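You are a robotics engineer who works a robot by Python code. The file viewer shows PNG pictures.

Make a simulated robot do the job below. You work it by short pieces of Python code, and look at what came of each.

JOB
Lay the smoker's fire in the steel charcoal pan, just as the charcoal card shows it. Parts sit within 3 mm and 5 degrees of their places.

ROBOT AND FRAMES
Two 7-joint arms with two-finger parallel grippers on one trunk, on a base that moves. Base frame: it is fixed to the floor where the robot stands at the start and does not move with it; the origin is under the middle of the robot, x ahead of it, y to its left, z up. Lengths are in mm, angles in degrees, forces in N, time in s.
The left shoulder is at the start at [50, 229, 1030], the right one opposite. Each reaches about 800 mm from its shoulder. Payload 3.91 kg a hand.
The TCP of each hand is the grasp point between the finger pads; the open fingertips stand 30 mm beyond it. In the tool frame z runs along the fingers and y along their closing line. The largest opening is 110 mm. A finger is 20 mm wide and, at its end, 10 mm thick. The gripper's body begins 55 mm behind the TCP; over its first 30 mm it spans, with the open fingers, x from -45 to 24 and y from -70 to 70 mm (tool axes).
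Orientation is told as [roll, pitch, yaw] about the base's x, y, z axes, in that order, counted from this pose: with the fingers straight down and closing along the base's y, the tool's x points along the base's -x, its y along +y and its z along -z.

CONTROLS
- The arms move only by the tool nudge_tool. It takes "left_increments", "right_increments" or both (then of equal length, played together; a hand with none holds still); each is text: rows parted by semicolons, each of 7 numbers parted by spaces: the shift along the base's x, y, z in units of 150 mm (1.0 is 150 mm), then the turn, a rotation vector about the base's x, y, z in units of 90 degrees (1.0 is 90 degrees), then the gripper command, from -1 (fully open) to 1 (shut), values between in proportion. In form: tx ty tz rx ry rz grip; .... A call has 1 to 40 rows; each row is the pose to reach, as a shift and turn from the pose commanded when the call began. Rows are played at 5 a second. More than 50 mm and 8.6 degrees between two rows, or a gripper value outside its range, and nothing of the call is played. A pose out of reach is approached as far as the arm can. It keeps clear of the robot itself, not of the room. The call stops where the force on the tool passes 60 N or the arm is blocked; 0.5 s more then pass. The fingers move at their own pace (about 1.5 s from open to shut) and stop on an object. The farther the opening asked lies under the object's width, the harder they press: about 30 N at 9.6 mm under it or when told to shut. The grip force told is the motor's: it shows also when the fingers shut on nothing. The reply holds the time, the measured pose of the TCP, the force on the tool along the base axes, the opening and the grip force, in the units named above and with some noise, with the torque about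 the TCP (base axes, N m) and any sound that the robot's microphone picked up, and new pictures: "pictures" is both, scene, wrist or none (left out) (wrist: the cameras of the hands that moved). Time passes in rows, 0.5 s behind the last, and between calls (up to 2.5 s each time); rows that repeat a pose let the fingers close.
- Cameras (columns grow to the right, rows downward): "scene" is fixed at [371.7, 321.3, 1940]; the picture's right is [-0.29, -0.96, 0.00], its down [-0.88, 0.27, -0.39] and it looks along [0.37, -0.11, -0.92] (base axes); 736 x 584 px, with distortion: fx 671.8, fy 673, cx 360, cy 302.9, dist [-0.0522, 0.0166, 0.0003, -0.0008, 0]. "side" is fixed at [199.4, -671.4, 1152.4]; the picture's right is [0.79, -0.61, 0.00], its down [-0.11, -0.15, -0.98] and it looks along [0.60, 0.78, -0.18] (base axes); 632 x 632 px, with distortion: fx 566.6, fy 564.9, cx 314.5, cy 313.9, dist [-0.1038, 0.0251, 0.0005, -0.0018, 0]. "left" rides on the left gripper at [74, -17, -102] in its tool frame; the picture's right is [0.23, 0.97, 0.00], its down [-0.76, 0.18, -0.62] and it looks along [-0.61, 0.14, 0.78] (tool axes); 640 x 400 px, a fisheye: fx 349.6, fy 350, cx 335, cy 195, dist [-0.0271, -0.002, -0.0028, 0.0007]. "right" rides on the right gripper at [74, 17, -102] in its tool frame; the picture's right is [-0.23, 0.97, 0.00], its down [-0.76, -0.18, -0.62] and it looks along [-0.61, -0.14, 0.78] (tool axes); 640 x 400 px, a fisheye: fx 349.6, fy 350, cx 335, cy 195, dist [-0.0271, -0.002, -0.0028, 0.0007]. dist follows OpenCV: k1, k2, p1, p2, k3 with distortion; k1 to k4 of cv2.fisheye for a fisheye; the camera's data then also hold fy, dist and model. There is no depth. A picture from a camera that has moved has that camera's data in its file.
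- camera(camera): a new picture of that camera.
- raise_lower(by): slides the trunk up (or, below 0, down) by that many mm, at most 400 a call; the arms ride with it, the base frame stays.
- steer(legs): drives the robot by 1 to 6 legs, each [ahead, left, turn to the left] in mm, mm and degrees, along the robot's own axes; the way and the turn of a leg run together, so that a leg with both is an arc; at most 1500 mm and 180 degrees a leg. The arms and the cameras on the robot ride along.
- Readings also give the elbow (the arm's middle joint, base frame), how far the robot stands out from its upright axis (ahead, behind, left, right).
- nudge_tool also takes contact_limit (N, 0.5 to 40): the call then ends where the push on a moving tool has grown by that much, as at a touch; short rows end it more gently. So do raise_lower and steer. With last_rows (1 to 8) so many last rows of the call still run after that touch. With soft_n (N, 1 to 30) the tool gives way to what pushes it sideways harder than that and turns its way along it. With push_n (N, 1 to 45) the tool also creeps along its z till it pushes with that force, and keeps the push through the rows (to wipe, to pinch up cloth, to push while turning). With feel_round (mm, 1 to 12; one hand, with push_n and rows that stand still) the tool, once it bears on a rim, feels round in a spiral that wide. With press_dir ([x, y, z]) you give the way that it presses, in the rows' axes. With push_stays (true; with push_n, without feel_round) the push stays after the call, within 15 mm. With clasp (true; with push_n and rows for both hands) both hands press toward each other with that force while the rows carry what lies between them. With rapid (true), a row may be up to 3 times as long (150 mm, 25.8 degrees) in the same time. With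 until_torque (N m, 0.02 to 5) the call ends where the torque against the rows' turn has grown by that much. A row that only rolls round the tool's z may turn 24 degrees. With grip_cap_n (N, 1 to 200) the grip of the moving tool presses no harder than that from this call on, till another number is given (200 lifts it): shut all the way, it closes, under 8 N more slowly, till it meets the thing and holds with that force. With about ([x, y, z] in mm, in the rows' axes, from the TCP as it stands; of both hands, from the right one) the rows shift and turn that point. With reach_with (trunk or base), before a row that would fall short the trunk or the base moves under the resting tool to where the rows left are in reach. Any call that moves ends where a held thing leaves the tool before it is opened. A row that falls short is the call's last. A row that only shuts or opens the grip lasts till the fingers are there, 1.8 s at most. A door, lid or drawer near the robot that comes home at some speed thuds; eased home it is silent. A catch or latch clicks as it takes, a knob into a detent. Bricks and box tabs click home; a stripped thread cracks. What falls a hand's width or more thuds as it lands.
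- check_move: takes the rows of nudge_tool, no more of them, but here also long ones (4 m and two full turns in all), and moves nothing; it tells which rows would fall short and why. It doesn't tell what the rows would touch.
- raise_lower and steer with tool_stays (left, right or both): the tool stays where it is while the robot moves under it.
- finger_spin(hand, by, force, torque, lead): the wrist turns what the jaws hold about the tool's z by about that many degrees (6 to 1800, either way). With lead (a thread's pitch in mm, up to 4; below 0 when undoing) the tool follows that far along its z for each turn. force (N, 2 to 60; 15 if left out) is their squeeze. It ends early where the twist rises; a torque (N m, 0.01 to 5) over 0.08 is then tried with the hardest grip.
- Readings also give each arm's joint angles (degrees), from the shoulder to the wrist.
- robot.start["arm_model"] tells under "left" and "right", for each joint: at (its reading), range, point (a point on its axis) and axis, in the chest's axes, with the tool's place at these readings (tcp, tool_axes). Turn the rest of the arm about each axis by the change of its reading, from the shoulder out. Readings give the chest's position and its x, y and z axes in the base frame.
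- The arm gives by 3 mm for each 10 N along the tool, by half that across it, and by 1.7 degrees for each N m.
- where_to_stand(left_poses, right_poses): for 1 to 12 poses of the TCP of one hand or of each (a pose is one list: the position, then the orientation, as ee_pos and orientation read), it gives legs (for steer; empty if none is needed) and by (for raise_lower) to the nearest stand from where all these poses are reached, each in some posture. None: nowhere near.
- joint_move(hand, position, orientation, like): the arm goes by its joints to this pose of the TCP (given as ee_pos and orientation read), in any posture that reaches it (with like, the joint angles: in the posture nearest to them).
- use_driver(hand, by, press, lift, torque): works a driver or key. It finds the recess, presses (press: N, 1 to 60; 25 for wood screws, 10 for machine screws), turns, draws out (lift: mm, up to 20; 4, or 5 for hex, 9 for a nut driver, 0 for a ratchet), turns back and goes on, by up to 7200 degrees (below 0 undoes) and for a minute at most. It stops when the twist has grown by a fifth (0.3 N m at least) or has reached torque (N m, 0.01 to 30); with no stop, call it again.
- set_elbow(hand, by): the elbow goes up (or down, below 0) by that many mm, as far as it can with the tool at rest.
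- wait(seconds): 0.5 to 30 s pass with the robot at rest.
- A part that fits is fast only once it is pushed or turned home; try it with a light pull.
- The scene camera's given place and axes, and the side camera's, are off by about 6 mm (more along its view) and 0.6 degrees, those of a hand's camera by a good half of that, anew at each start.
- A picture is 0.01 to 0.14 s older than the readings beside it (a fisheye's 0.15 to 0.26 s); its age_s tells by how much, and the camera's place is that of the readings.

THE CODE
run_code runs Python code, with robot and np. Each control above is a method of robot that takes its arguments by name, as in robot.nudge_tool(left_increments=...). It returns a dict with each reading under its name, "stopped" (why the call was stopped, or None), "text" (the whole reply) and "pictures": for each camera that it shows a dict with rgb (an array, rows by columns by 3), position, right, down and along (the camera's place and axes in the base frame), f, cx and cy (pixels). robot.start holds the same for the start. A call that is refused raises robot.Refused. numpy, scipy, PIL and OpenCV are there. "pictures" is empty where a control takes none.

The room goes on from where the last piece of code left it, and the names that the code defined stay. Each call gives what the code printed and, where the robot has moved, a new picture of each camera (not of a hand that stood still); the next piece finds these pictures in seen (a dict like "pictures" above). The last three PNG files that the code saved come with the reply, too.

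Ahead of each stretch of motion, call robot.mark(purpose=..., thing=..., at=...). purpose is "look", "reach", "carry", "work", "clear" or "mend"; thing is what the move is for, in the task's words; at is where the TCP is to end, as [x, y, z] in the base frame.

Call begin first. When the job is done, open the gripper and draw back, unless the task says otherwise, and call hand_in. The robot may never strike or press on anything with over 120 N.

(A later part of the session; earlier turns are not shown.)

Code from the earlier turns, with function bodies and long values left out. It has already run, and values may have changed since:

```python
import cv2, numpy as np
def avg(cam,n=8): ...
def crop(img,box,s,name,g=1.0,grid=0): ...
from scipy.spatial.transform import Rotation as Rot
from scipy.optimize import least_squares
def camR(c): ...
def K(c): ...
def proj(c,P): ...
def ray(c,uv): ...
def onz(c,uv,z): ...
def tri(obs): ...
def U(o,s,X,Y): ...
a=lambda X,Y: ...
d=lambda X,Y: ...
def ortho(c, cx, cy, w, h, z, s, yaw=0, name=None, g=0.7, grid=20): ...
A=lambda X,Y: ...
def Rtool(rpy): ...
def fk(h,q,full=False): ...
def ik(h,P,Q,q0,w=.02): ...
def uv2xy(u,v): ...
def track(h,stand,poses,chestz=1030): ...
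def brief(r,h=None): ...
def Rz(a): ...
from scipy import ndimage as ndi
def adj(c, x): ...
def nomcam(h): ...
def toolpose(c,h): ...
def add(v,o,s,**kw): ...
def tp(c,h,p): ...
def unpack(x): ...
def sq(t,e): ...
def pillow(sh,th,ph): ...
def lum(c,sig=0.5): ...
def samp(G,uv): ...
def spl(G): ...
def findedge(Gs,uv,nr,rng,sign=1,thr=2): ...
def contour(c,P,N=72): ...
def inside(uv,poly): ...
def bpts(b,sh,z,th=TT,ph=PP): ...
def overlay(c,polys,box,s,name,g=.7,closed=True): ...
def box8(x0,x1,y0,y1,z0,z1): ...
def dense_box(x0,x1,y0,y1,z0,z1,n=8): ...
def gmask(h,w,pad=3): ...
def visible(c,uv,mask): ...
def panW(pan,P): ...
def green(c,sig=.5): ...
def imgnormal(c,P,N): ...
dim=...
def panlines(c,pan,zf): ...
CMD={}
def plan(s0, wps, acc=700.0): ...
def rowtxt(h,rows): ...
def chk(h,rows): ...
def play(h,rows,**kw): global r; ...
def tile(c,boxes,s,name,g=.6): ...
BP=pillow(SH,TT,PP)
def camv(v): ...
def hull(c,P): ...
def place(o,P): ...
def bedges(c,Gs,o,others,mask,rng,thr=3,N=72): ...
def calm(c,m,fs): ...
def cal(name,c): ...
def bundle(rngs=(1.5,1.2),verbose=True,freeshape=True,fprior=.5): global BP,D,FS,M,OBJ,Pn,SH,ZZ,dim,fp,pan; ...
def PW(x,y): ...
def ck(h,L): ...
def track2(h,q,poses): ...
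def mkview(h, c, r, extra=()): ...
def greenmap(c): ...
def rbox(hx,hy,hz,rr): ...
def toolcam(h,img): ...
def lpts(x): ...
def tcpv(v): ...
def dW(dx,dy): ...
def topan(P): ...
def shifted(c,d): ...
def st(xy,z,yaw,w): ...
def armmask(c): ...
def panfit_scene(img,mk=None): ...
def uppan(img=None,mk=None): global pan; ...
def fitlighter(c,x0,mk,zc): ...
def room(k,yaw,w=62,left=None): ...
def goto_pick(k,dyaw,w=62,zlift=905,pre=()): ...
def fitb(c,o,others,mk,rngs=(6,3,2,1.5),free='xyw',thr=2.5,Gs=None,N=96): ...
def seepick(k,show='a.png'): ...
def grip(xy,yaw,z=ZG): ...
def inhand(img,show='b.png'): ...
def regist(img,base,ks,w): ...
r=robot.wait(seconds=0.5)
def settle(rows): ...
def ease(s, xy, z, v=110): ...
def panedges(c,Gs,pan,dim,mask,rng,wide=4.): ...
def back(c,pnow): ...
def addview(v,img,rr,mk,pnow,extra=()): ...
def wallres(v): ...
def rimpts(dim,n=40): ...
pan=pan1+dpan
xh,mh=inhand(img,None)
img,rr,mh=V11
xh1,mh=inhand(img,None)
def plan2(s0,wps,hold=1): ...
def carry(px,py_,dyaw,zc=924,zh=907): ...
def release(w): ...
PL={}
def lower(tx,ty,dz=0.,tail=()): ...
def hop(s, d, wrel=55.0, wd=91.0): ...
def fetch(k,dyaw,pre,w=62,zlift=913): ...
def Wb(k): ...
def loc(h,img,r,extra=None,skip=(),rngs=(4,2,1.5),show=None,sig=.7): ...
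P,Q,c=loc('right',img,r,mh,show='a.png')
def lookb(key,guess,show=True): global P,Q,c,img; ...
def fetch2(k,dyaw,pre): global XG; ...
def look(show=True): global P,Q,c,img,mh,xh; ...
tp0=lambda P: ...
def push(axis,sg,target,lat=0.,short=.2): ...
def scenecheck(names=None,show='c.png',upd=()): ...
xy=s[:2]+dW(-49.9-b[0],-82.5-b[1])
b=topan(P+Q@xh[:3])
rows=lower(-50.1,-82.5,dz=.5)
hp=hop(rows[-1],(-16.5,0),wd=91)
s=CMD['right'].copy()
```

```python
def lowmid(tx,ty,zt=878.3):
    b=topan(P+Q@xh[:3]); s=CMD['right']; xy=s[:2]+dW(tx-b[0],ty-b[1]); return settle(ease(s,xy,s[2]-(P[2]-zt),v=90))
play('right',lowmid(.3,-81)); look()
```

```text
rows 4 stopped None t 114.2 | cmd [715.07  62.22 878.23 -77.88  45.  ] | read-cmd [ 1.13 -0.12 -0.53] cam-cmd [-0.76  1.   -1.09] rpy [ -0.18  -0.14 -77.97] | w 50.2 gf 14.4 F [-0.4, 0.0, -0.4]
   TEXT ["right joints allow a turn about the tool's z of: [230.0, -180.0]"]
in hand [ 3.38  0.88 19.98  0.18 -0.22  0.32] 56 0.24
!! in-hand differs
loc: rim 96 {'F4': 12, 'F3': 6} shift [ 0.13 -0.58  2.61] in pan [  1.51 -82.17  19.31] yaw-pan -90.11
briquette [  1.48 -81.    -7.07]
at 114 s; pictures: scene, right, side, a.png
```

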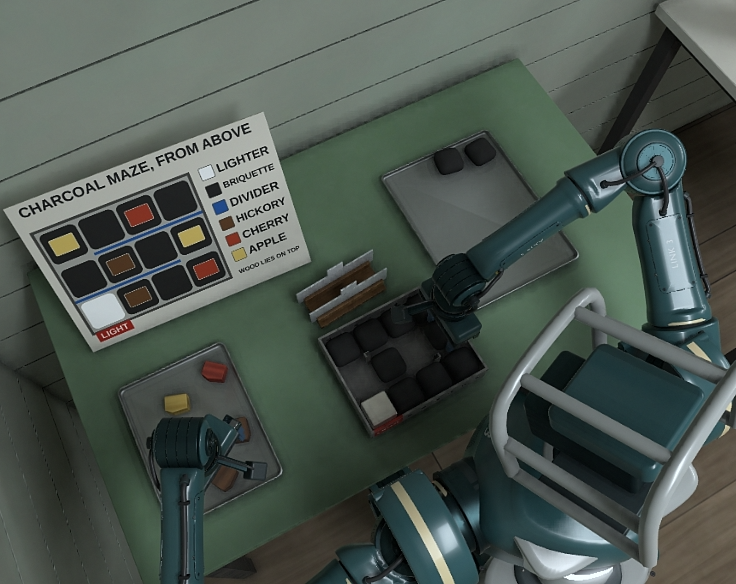

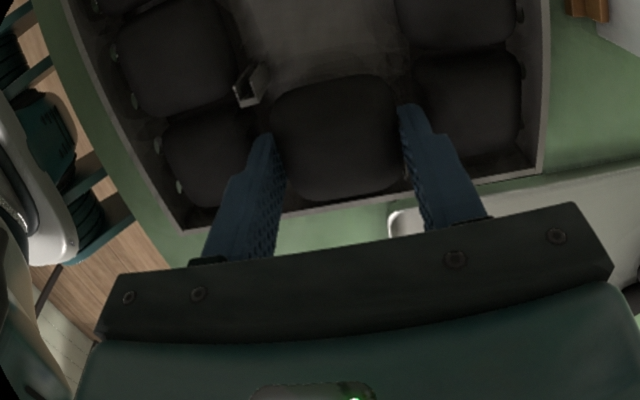

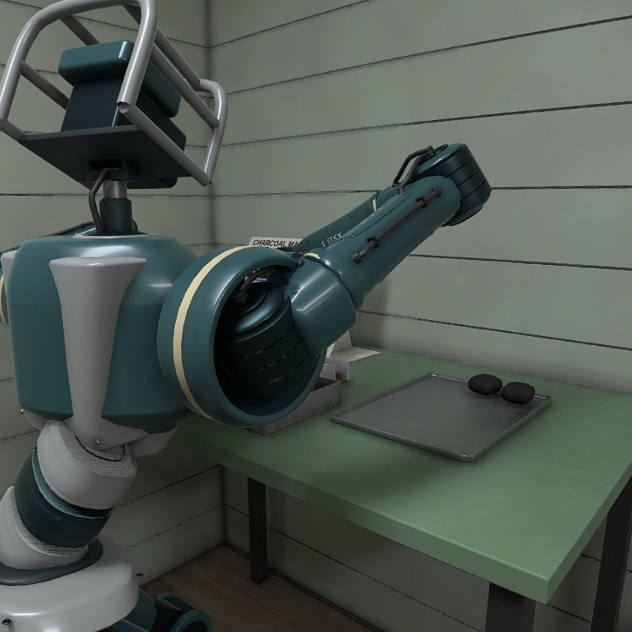

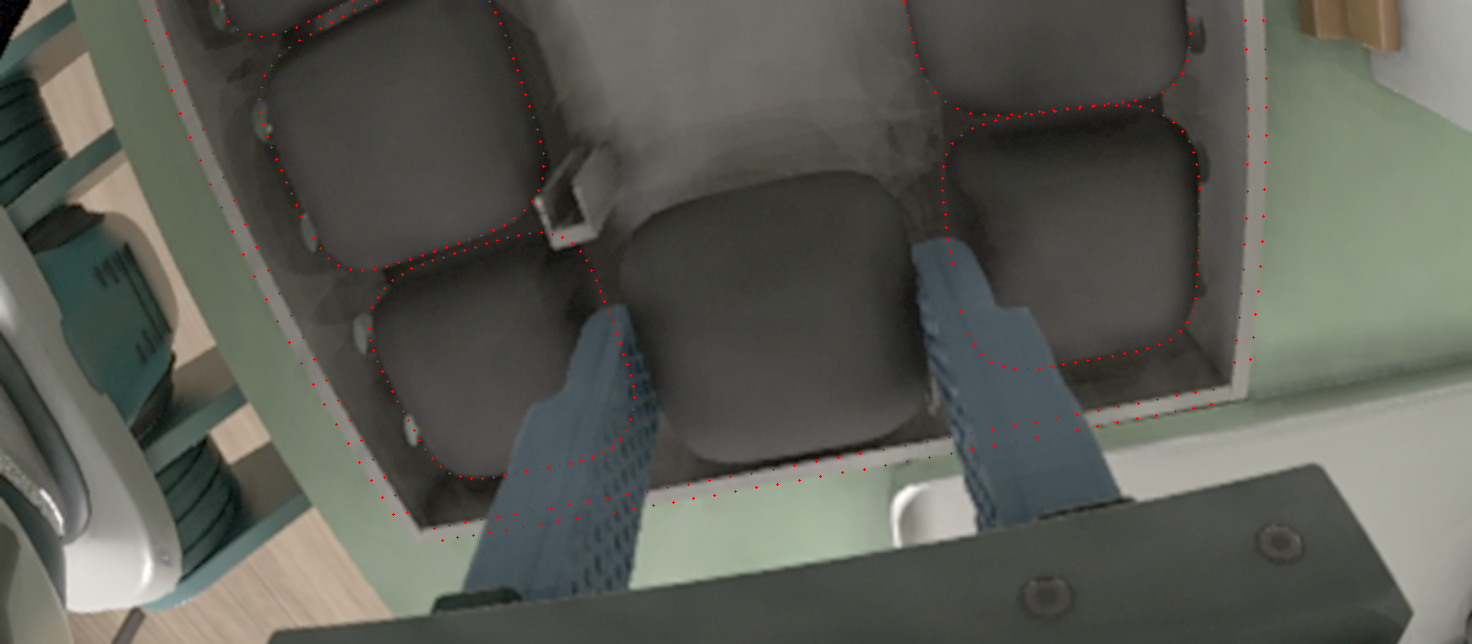

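```python
s=CMD['right'].copy(); s[:2]+=dW(-1.0,0); s[2]+=1.0; s2=s.copy(); s2[4]=53.7
play('right',[s,s,s2])
imgA=avg('right',3); crop(imgA['rgb'],(130,0,560,260),3,'b.png',.5)
PL['M4']=[0,-81,0]
fetch2('b',-90,[])
scenecheck(upd=['M4'])
```

```text
rows 3 stopped None t 115.0 | cmd [714.09  62.01 879.23 -77.88  53.7 ] | read-cmd [-0.49  1.79 -1.13] cam-cmd [-0.69  0.45 -0.8 ] rpy [ -0.11  -0.07 -77.97] | w 54.5 gf 0.2 F [-0.6, 1.0, -0.6]
   TEXT ["right joints allow a turn about the tool's z of: [230.0, -180.0]"]
rows 15 stopped None t 118.5 | cmd [1052.47  -75.58  865.8   -88.81   45.  ] | read-cmd [2.03 2.48 0.8 ] cam-cmd [ 2.03  1.63 -0.72] rpy [  0.16  -0.1  -88.99] | w 50.2 gf 15.0 F [0.2, 0.1, -0.4]
   TEXT ["right joints allow a turn about the tool's z of: [230.0, -110.0]"]
in hand [-0.04  0.13 26.25 -0.15 -0.02  0.08] 66 0.21
pan [696.66 142.09 860.72  12.11] change [ 0.01 -0.    0.   -0.01] n 273
 scene F2 [60.91 27.49] yaw 0.1 55 0.13
 scene F4 [ 63.82 -80.79] yaw -0.6 51 0.18
 scene N3 [-61.02 -27.48] yaw -0.3 30 0.1
 scene F3 [ 60.94 -26.84] yaw -0.1 54 0.14
 scene F1 [61.31 81.48] yaw 0.2 45 0.19
 scene N2 [-61.17  27.59] yaw 0.3 28 0.09
 scene N4 [-62.58 -82.83] yaw 0.1 31 0.09
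 scene M2 [-0.99 26.48] yaw 0.2 95 0.11
 scene M4 [ -2.7  -82.91] yaw 0.0 81 0.12
at 119 s; pictures: scene, right, side, b.png, c.png
```

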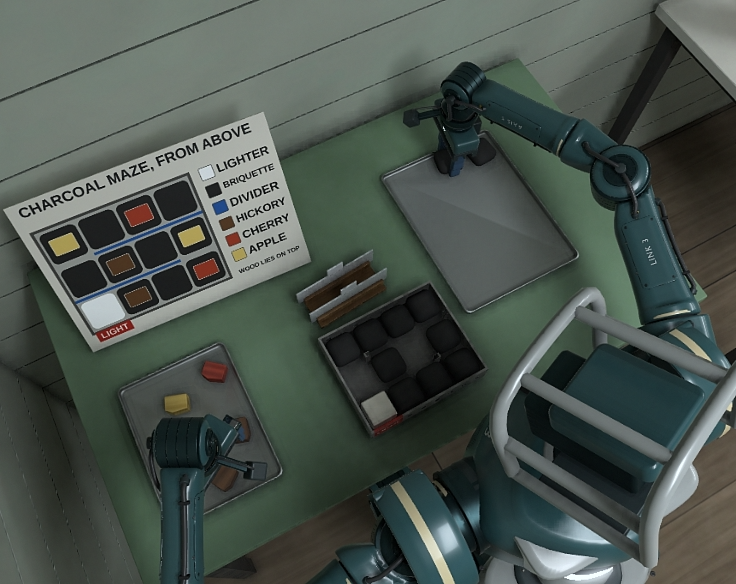

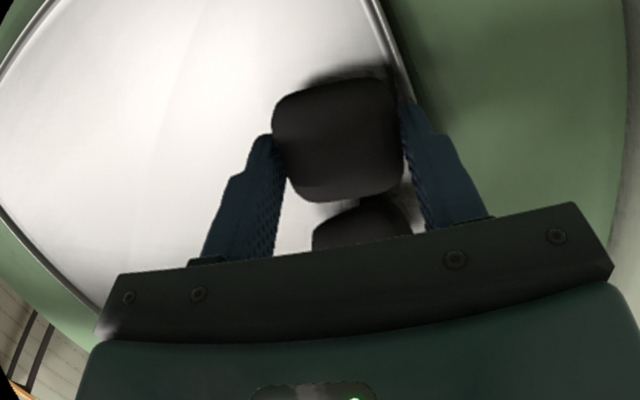

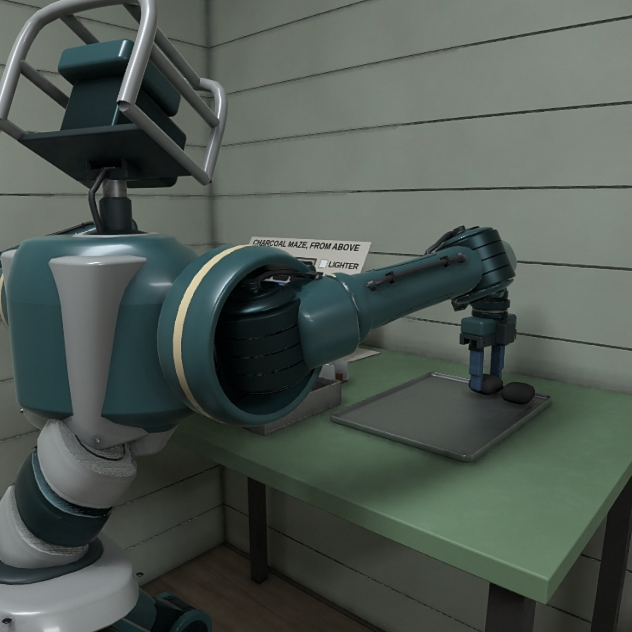

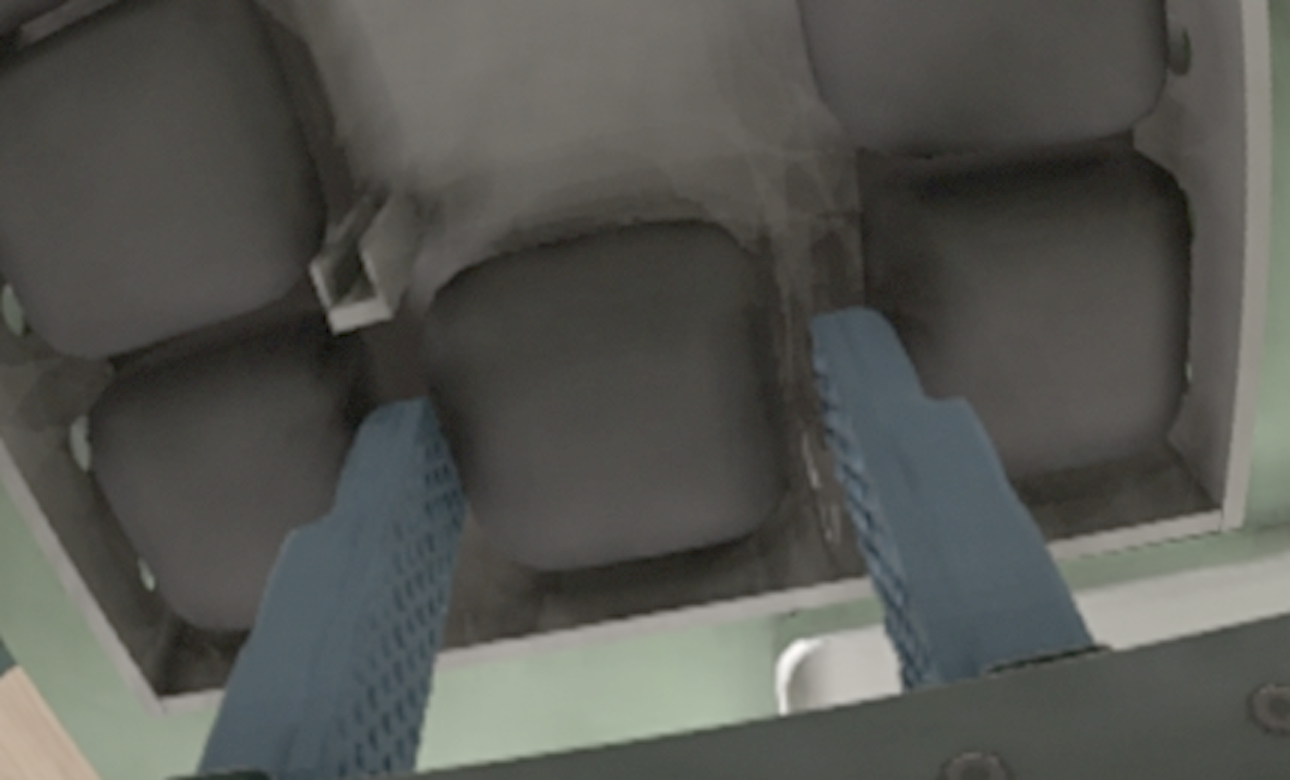

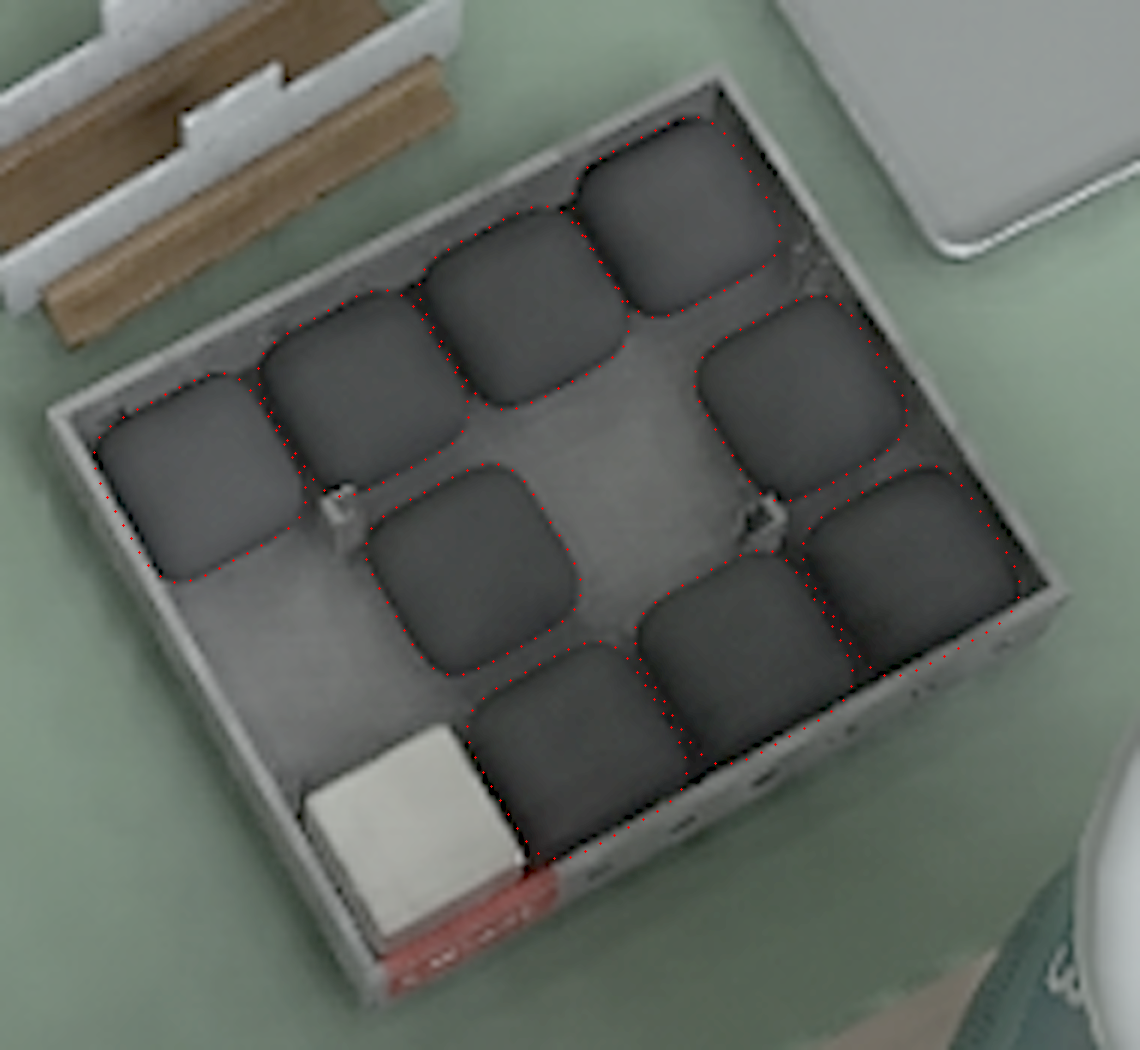

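```python
PL['F4']=[63.6,-80.8,-.4]; PL['N4']=[-62.6,-82.8,0]; PL['N3']=[-61.1,-27.2,-.2]
def look(show=True):
    global img,xh,mh,P,Q,c
    img=avg('right',4); xh=XG.copy(); ct=toolcam('right',img); con=contour(ct,BP@Rot.from_euler('zyx',xh[3:6],degrees=True).as_matrix().T+xh[:3],120)[3]
    mh=np.zeros((400,640),np.uint8); cv2.fillConvexPoly(mh,con.round().astype(np.int32),1); mh=cv2.dilate(mh,np.ones((7,7),np.uint8))
    P,Q,c=loc('right',img,r,mh); print('briquette',topan(P+Q@xh[:3]))
    if show: overlay(c,panlines(c,pan,-37)[:2]+[contour(c,place(Wb(k),BP))[3] for k in PL]+[con[::2]],(0,0,640,280),2.3,'a.png',g=.55)
carry(0,81-XG[0],-90); look()
```

```text
rows 16 stopped None t 121.9 | cmd [679.66 221.33 907.   -77.89  45.  ] | read-cmd [-0.46  2.27  1.  ] cam-cmd [-0.49  1.65  0.46] rpy [  0.06  -0.21 -77.95] | w 50.2 gf 14.7 F [0.4, -0.5, 0.7]
   TEXT ["right joints allow a turn about the tool's z of: [100.0, -180.0]"]
loc: rim 88 {'F2': 10, 'F1': 14, 'M2': 18} shift [ 0.68 -0.04  0.57] in pan [ 0.61 82.87 47.59] yaw-pan -90.03
briquette [ 0.78 82.74 21.33]
at 122 s; pictures: scene, right, side, a.png
```

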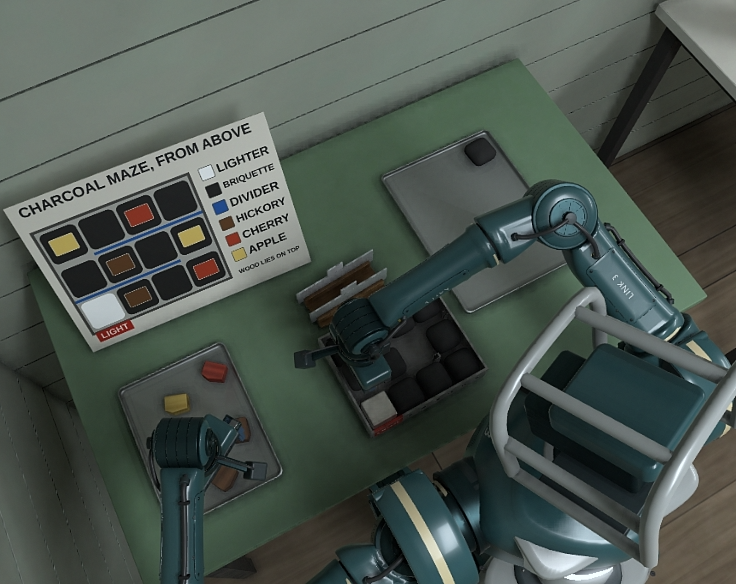

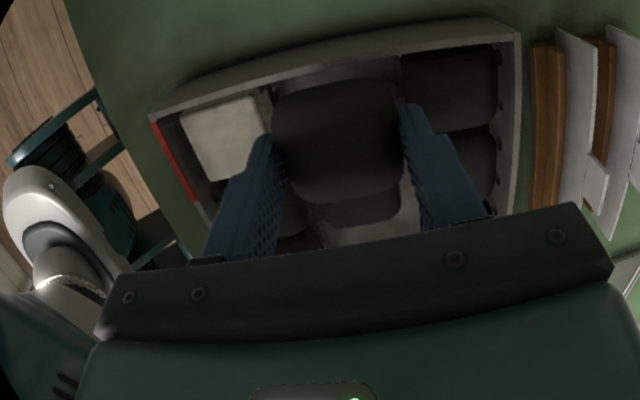

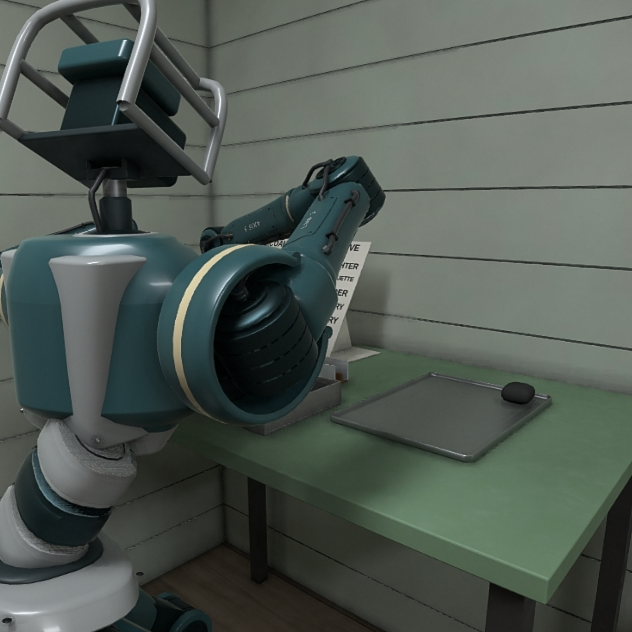

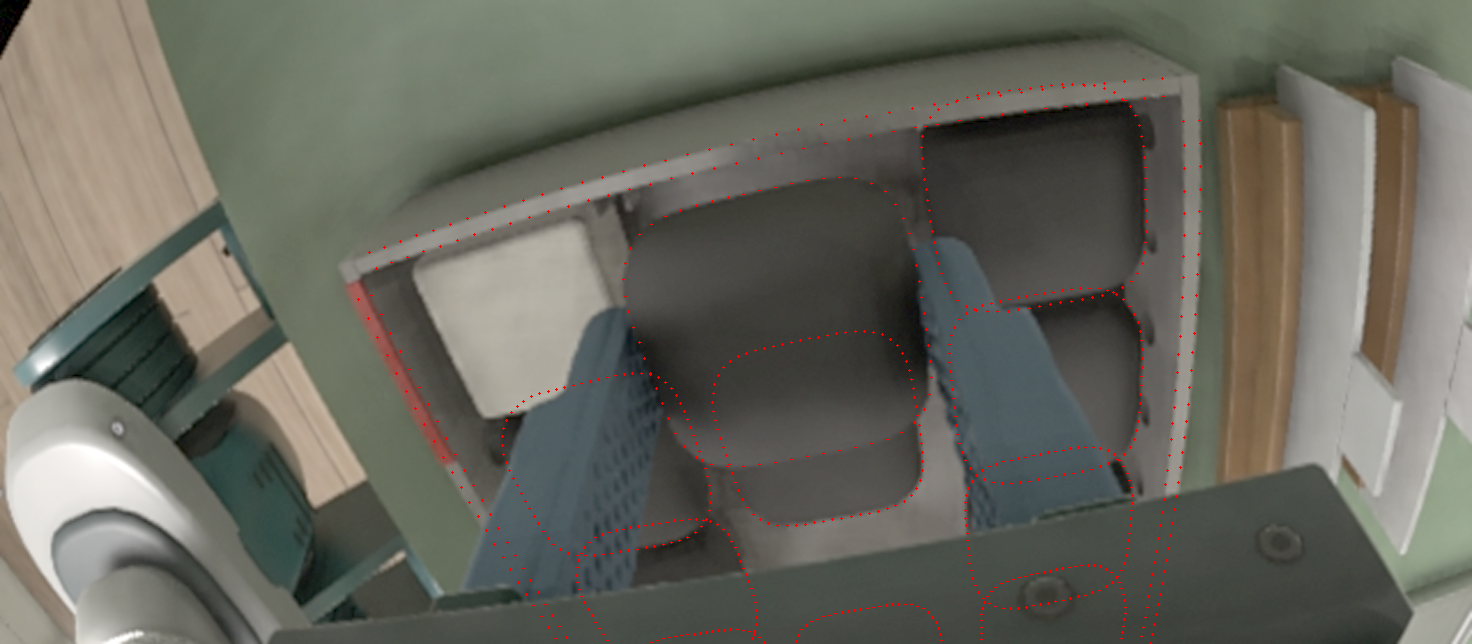

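```python
rows=lowmid(-.2,81.1,882.3); s2=rows[-1].copy(); s2[4]=54.2
play('right',np.r_[rows,[rows[-1]],[s2]])
def fitb2(c,o,others,mk,rngs=(6,3,2,1.5),N=120):
    # edges of either sign, in a brightened picture
    G=spl(ndi.gaussian_filter(255*(c['rgb'].astype(np.float32).mean(2)/255)**.5,.8)); o=np.array(o,float)
    for rng in rngs:
        i1,i2,f,p,nr=contour(c,place(o,BP),N); e,ok,g=findedge(G,p,nr,rng,0,2.); ok&=visible(c,p,mk)
        for q in others: ok&=inside(p,q)<-2
        Pb=(BP[i1]*(1-f[:,None])+BP[i2]*f[:,None])[ok]; w=np.clip(g[ok]/6,0,1)
        def F(x): q=o.copy(); q[[0,1,3]]=x; return np.r_[np.sum((proj(c,place(q,Pb))-e[ok])*nr[ok],1)*w,(x[2]-pan[3])*.3]
        s=least_squares(F,o[[0,1,3]],loss='cauchy',f_scale=.6); o[[0,1,3]]=s.x
    return o,int(ok.sum()),float(np.median(np.abs(s.fun)))
def lookb(key,guess,show=True):
    global img,P,Q,c
    img=avg('right',8); PL[key]=[guess[0],guess[1],0]
    PR,NR=rimpts(dim); P,Q,c=loc('right',img,r,None,skip=[key]); o=Wb(key)
    mk=gmask('right',r['right_grip_width'],1); rim=proj(c,panW(pan,np.r_[PR-2*NR])); mm=np.ones_like(mk); cv2.fillConvexPoly(mm,cv2.convexHull(rim.round().astype(np.int32)),0); mk|=cv2.dilate(mm,np.ones((5,5),np.uint8))
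    d0=np.linalg.norm(o[:3]-c['position']); nb=[k for k,v in PL.items() if k!=key and np.hypot(v[0]-guess[0],v[1]-guess[1])<90]
    cons={k:contour(c,place(Wb(k),BP))[3] for k in nb}
    o,n,e=fitb2(c,o,[cons[k] for k in nb if np.linalg.norm(Wb(k)[:3]-c['position'])<d0],mk); b=topan(o[:3]); PL[key]=[b[0],b[1],o[3]-pan[3]]; print('laid',key,np.array(PL[key]),n,round(e,2))
    if show: overlay(c,[contour(c,place(o,BP))[3]]+list(cons.values())+panlines(c,pan,-36)[:2],(130,20,540,260),3.5,'a.png',g=.45)
lookb('M1',(0,81))
```

```text
rows 6 stopped None t 123.4 | cmd [679.05 219.53 881.   -77.89  54.2 ] | read-cmd [-1.35  1.77  0.  ] cam-cmd [-1.13  1.94 -1.31] rpy [  0.12  -0.17 -77.98] | w 54.4 gf 0.2 F [-1.5, -0.2, -0.3]
   TEXT ["right joints allow a turn about the tool's z of: [80.0, -180.0]"]
loc: rim 90 {'F2': 7, 'F1': 14, 'M2': 12} shift [ 1.09 -0.03  0.6 ] in pan [-0.74 81.22 20.23] yaw-pan -90.05
laid M1 [-0.73 81.58  0.31] 76 0.26
at 123 s; pictures: scene, right, side, a.png
```

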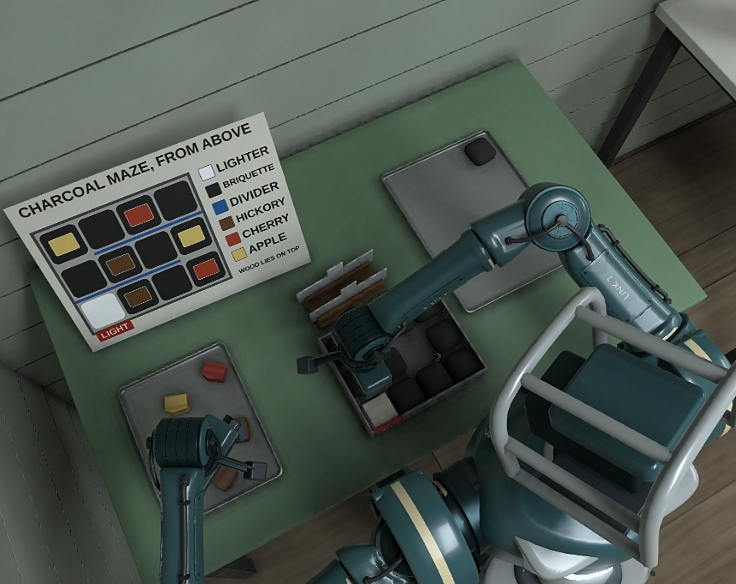

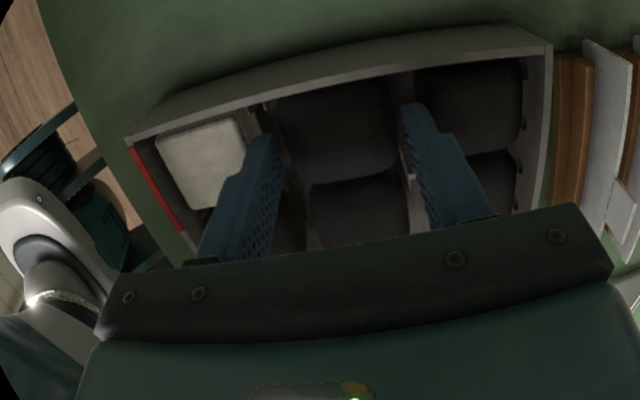

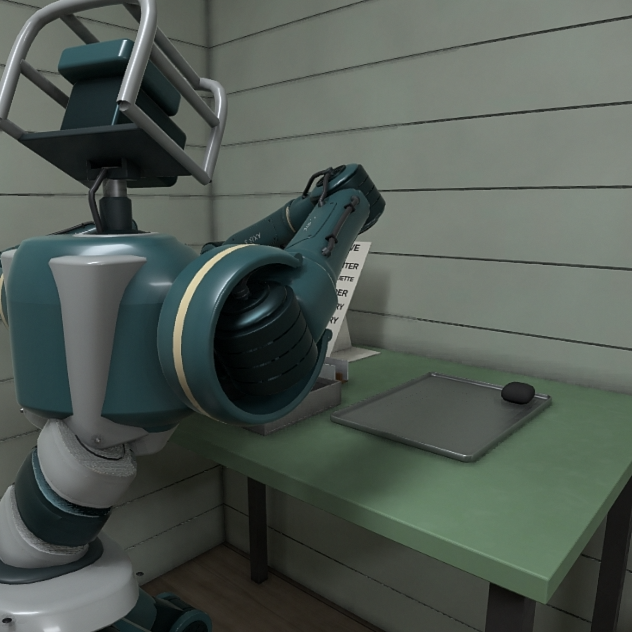

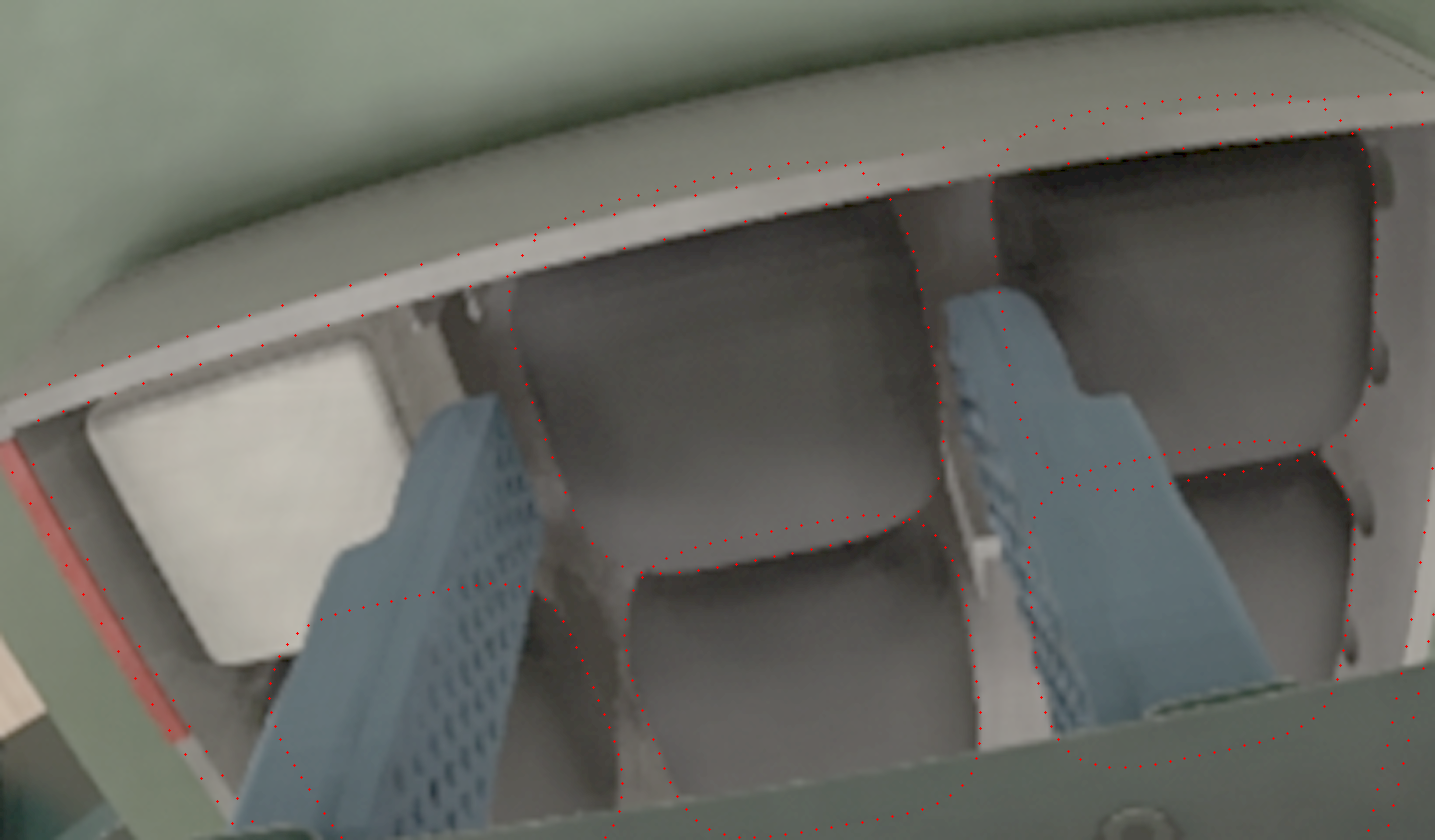

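```python
def goover(tx,ty,z,w,yaw=None,zl=896,off=(0,0)):
    s=CMD['right']; t=PW(tx,ty)-np.array(off); yaw=s[3] if yaw is None else yaw
    rows=plan2(s,[(st(s,zl,s[3],s[4]),120,5),(st(t,zl,yaw,s[4]),200,5),(st(t,z+2,yaw,s[4]),70,0)],hold=0)
    i0=np.argmax(rows[:,2]>zl-4)+1; rows[i0:,4]=w
    play('right',np.r_[rows,[st(t,z,yaw,w)]*2])
robot.mark(purpose='mend',thing='briquette',at=[*PW(0,-81),881])
goover(-1.4,-82.9,882,50.5,off=(0,.3))
lookb('M4',(-2.7,-82.9))
```

```text
rows 9 stopped None t 125.4 | cmd [712.67  60.44 882.   -77.89  50.5 ] | read-cmd [0.93 2.76 0.6 ] cam-cmd [-0.13  2.67  1.36] rpy [  0.07  -0.14 -77.96] | w 50.0 gf 0.0 F [0.9, -0.2, 0.4]
   TEXT ["right joints allow a turn about the tool's z of: [230.0, -180.0]"]
loc: rim 110 {'F4': 15, 'F3': 6, 'N4': 7} shift [ 0.94 -1.71  0.15] in pan [  0.05 -82.49  22.41] yaw-pan -90.04
laid M4 [ -2.31 -82.8   -0.23] 78 0.32
at 125 s; pictures: scene, right, side, a.png
```

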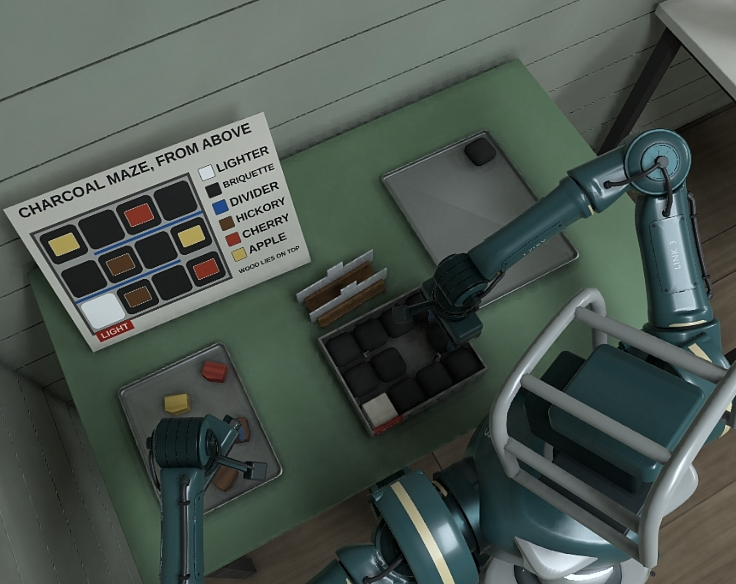

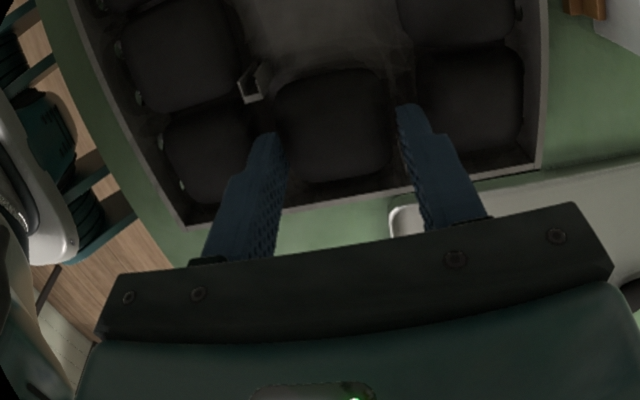

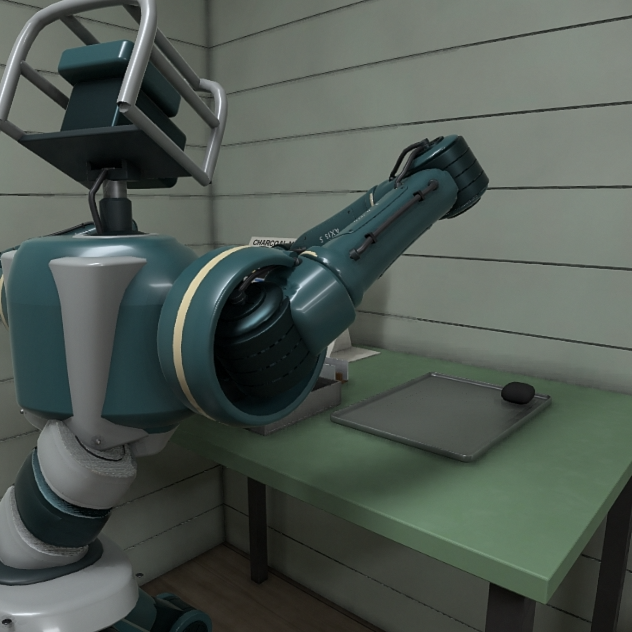

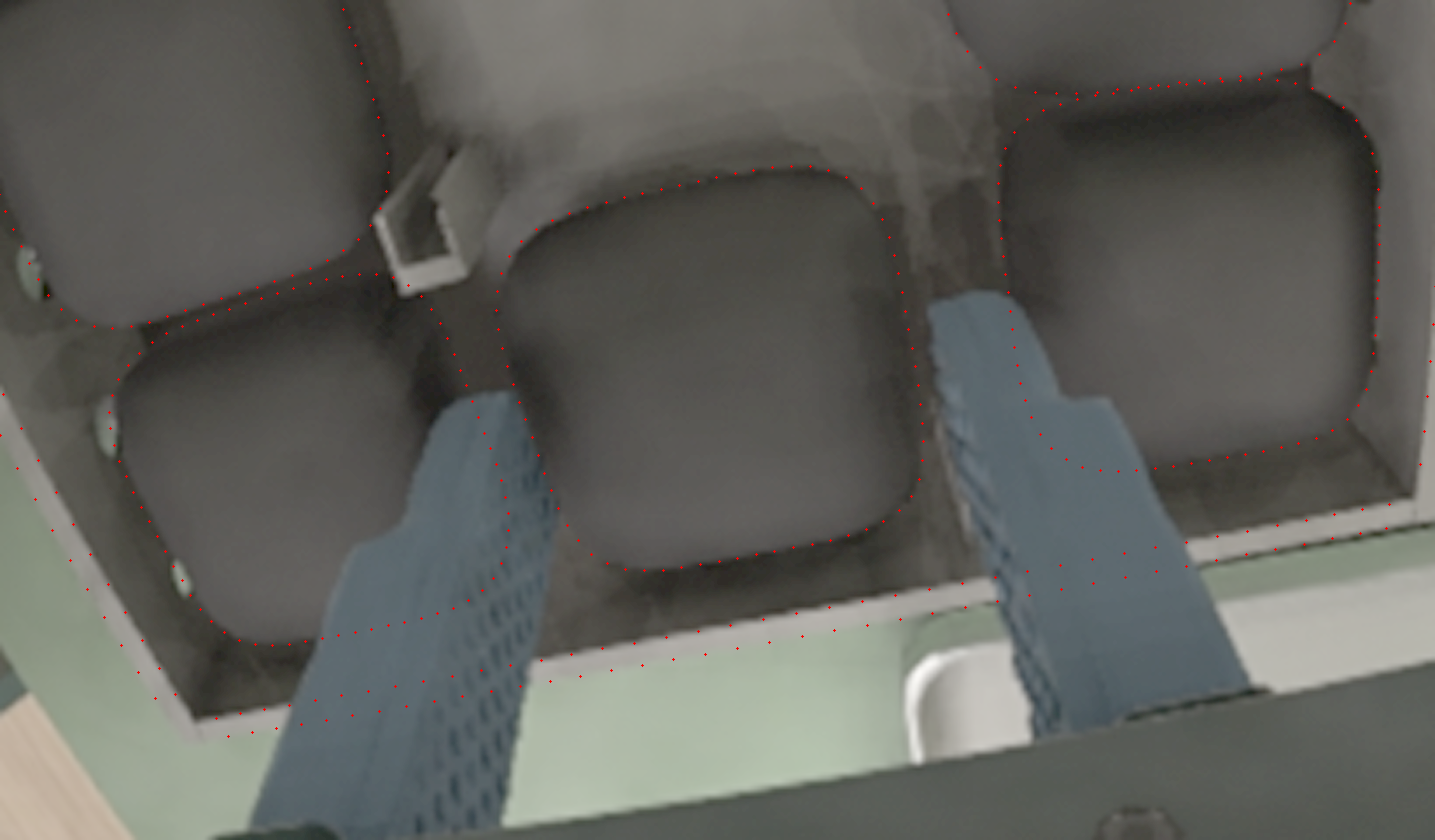

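```python
s=CMD['right'].copy(); s[2]-=1; a_=s.copy(); b_=s.copy(); b_[4]=41.5; c_=b_.copy(); c_[:2]+=dW(0,2.1)
play('right',[a_,b_,c_,c_,c_])
lookb('M4',(0,-81))
```

```text
rows 5 stopped None t 126.7 | cmd [712.23  62.5  881.   -77.89  41.5 ] | read-cmd [1.77 1.3  1.3 ] cam-cmd [-0.24  1.18  1.59] rpy [  0.04  -0.16 -77.98] | w 41.4 gf 1.0 F [0.4, -1.2, 1.8]
   TEXT ["right joints allow a turn about the tool's z of: [230.0, -180.0]"]
loc: rim 113 {'F4': 16, 'N3': 6, 'F3': 7, 'N4': 8} shift [ 0.52 -0.79 -0.41] in pan [ -0.11 -80.92  21.32] yaw-pan -90.09
laid M4 [  0.63 -80.7    0.02] 69 0.27
at 127 s; pictures: scene, right, side, a.png
```

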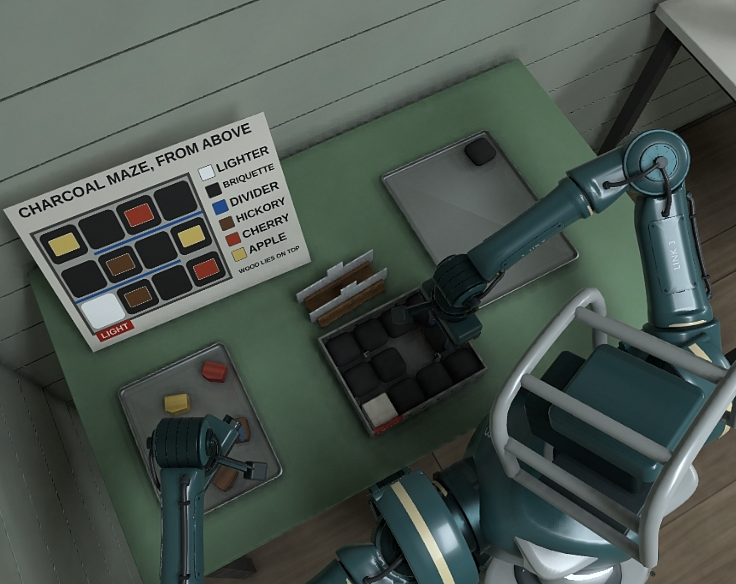

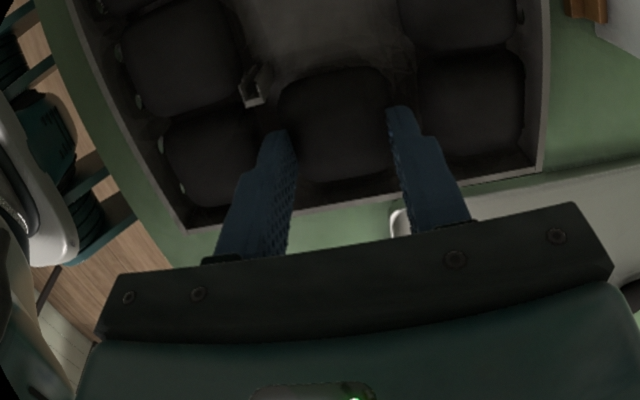

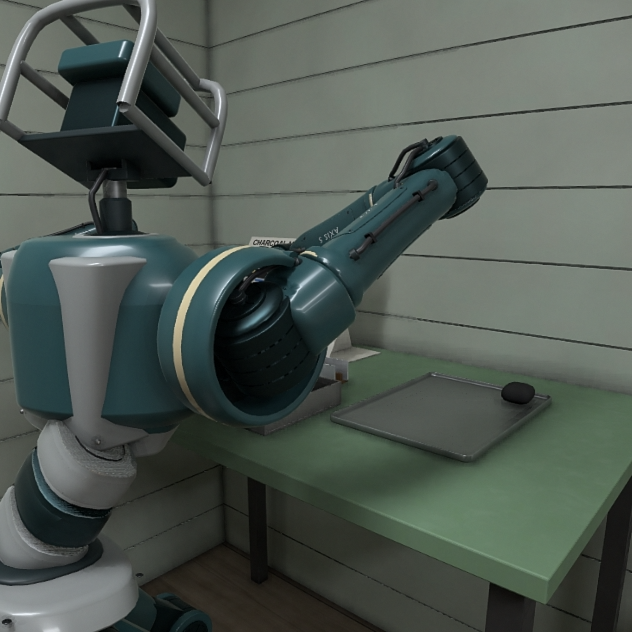

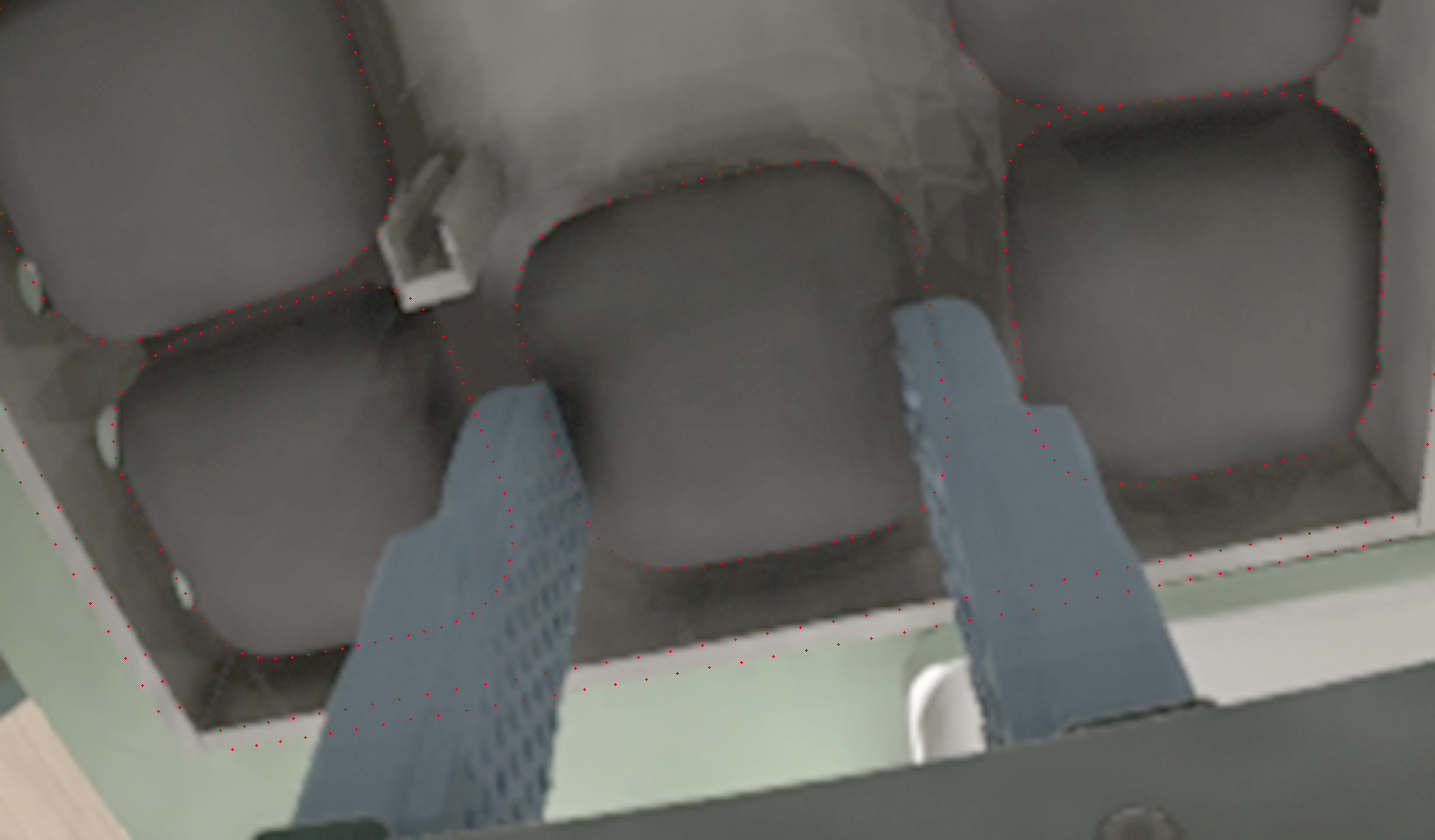

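```python
s=CMD['right'].copy(); s[4]=46; 
def goover(tx,ty,z,w,zl=896,off=(0,0),pre=()):
    pre=np.array(pre).reshape(-1,5); s=pre[-1] if len(pre) else CMD['right']; t=PW(tx,ty)-np.array(off); yaw=s[3]
    rows=plan2(s,[(st(s,zl,s[3],s[4]),120,4),(st(t,zl,yaw,s[4]),200,4),(st(t,z+1.5,yaw,s[4]),70,0)],hold=0)
    i0=np.argmax(rows[:,2]>zl-4)+2; rows=np.r_[rows,[st(t,z,yaw,w)]*2]; rows[i0:,4]=w
    play('right',np.r_[pre,rows])
robot.mark(purpose='mend',thing='briquette',at=[*PW(61,-81),885])
goover(62.8,-80.8,888.5,28.5,off=(.6,1.),pre=[s])
lookb('F4',(63.6,-80.8))
```

```text
rows 7 stopped None t 128.5 | cmd [774.4   75.26 888.5  -77.89  28.5 ] | read-cmd [ 0.9   0.34 -0.1 ] cam-cmd [ 0.2  -0.6  -0.43] rpy [ -0.05  -0.2  -77.94] | w 28.6 gf 0.0 F [-0.4, -0.2, -0.4]
   TEXT ["right joints allow a turn about the tool's z of: [220.0, -160.0]"]
loc: rim 109 {'N3': 12, 'F3': 11, 'N2': 10, 'N4': 6, 'M2': 5, 'M4': 12} shift [ 0.83 -0.08  0.77] in pan [ 63.3  -82.14  28.29] yaw-pan -90.07
laid F4 [ 64.42 -80.38   1.18] 46 0.3
at 129 s; pictures: scene, right, side, a.png
```

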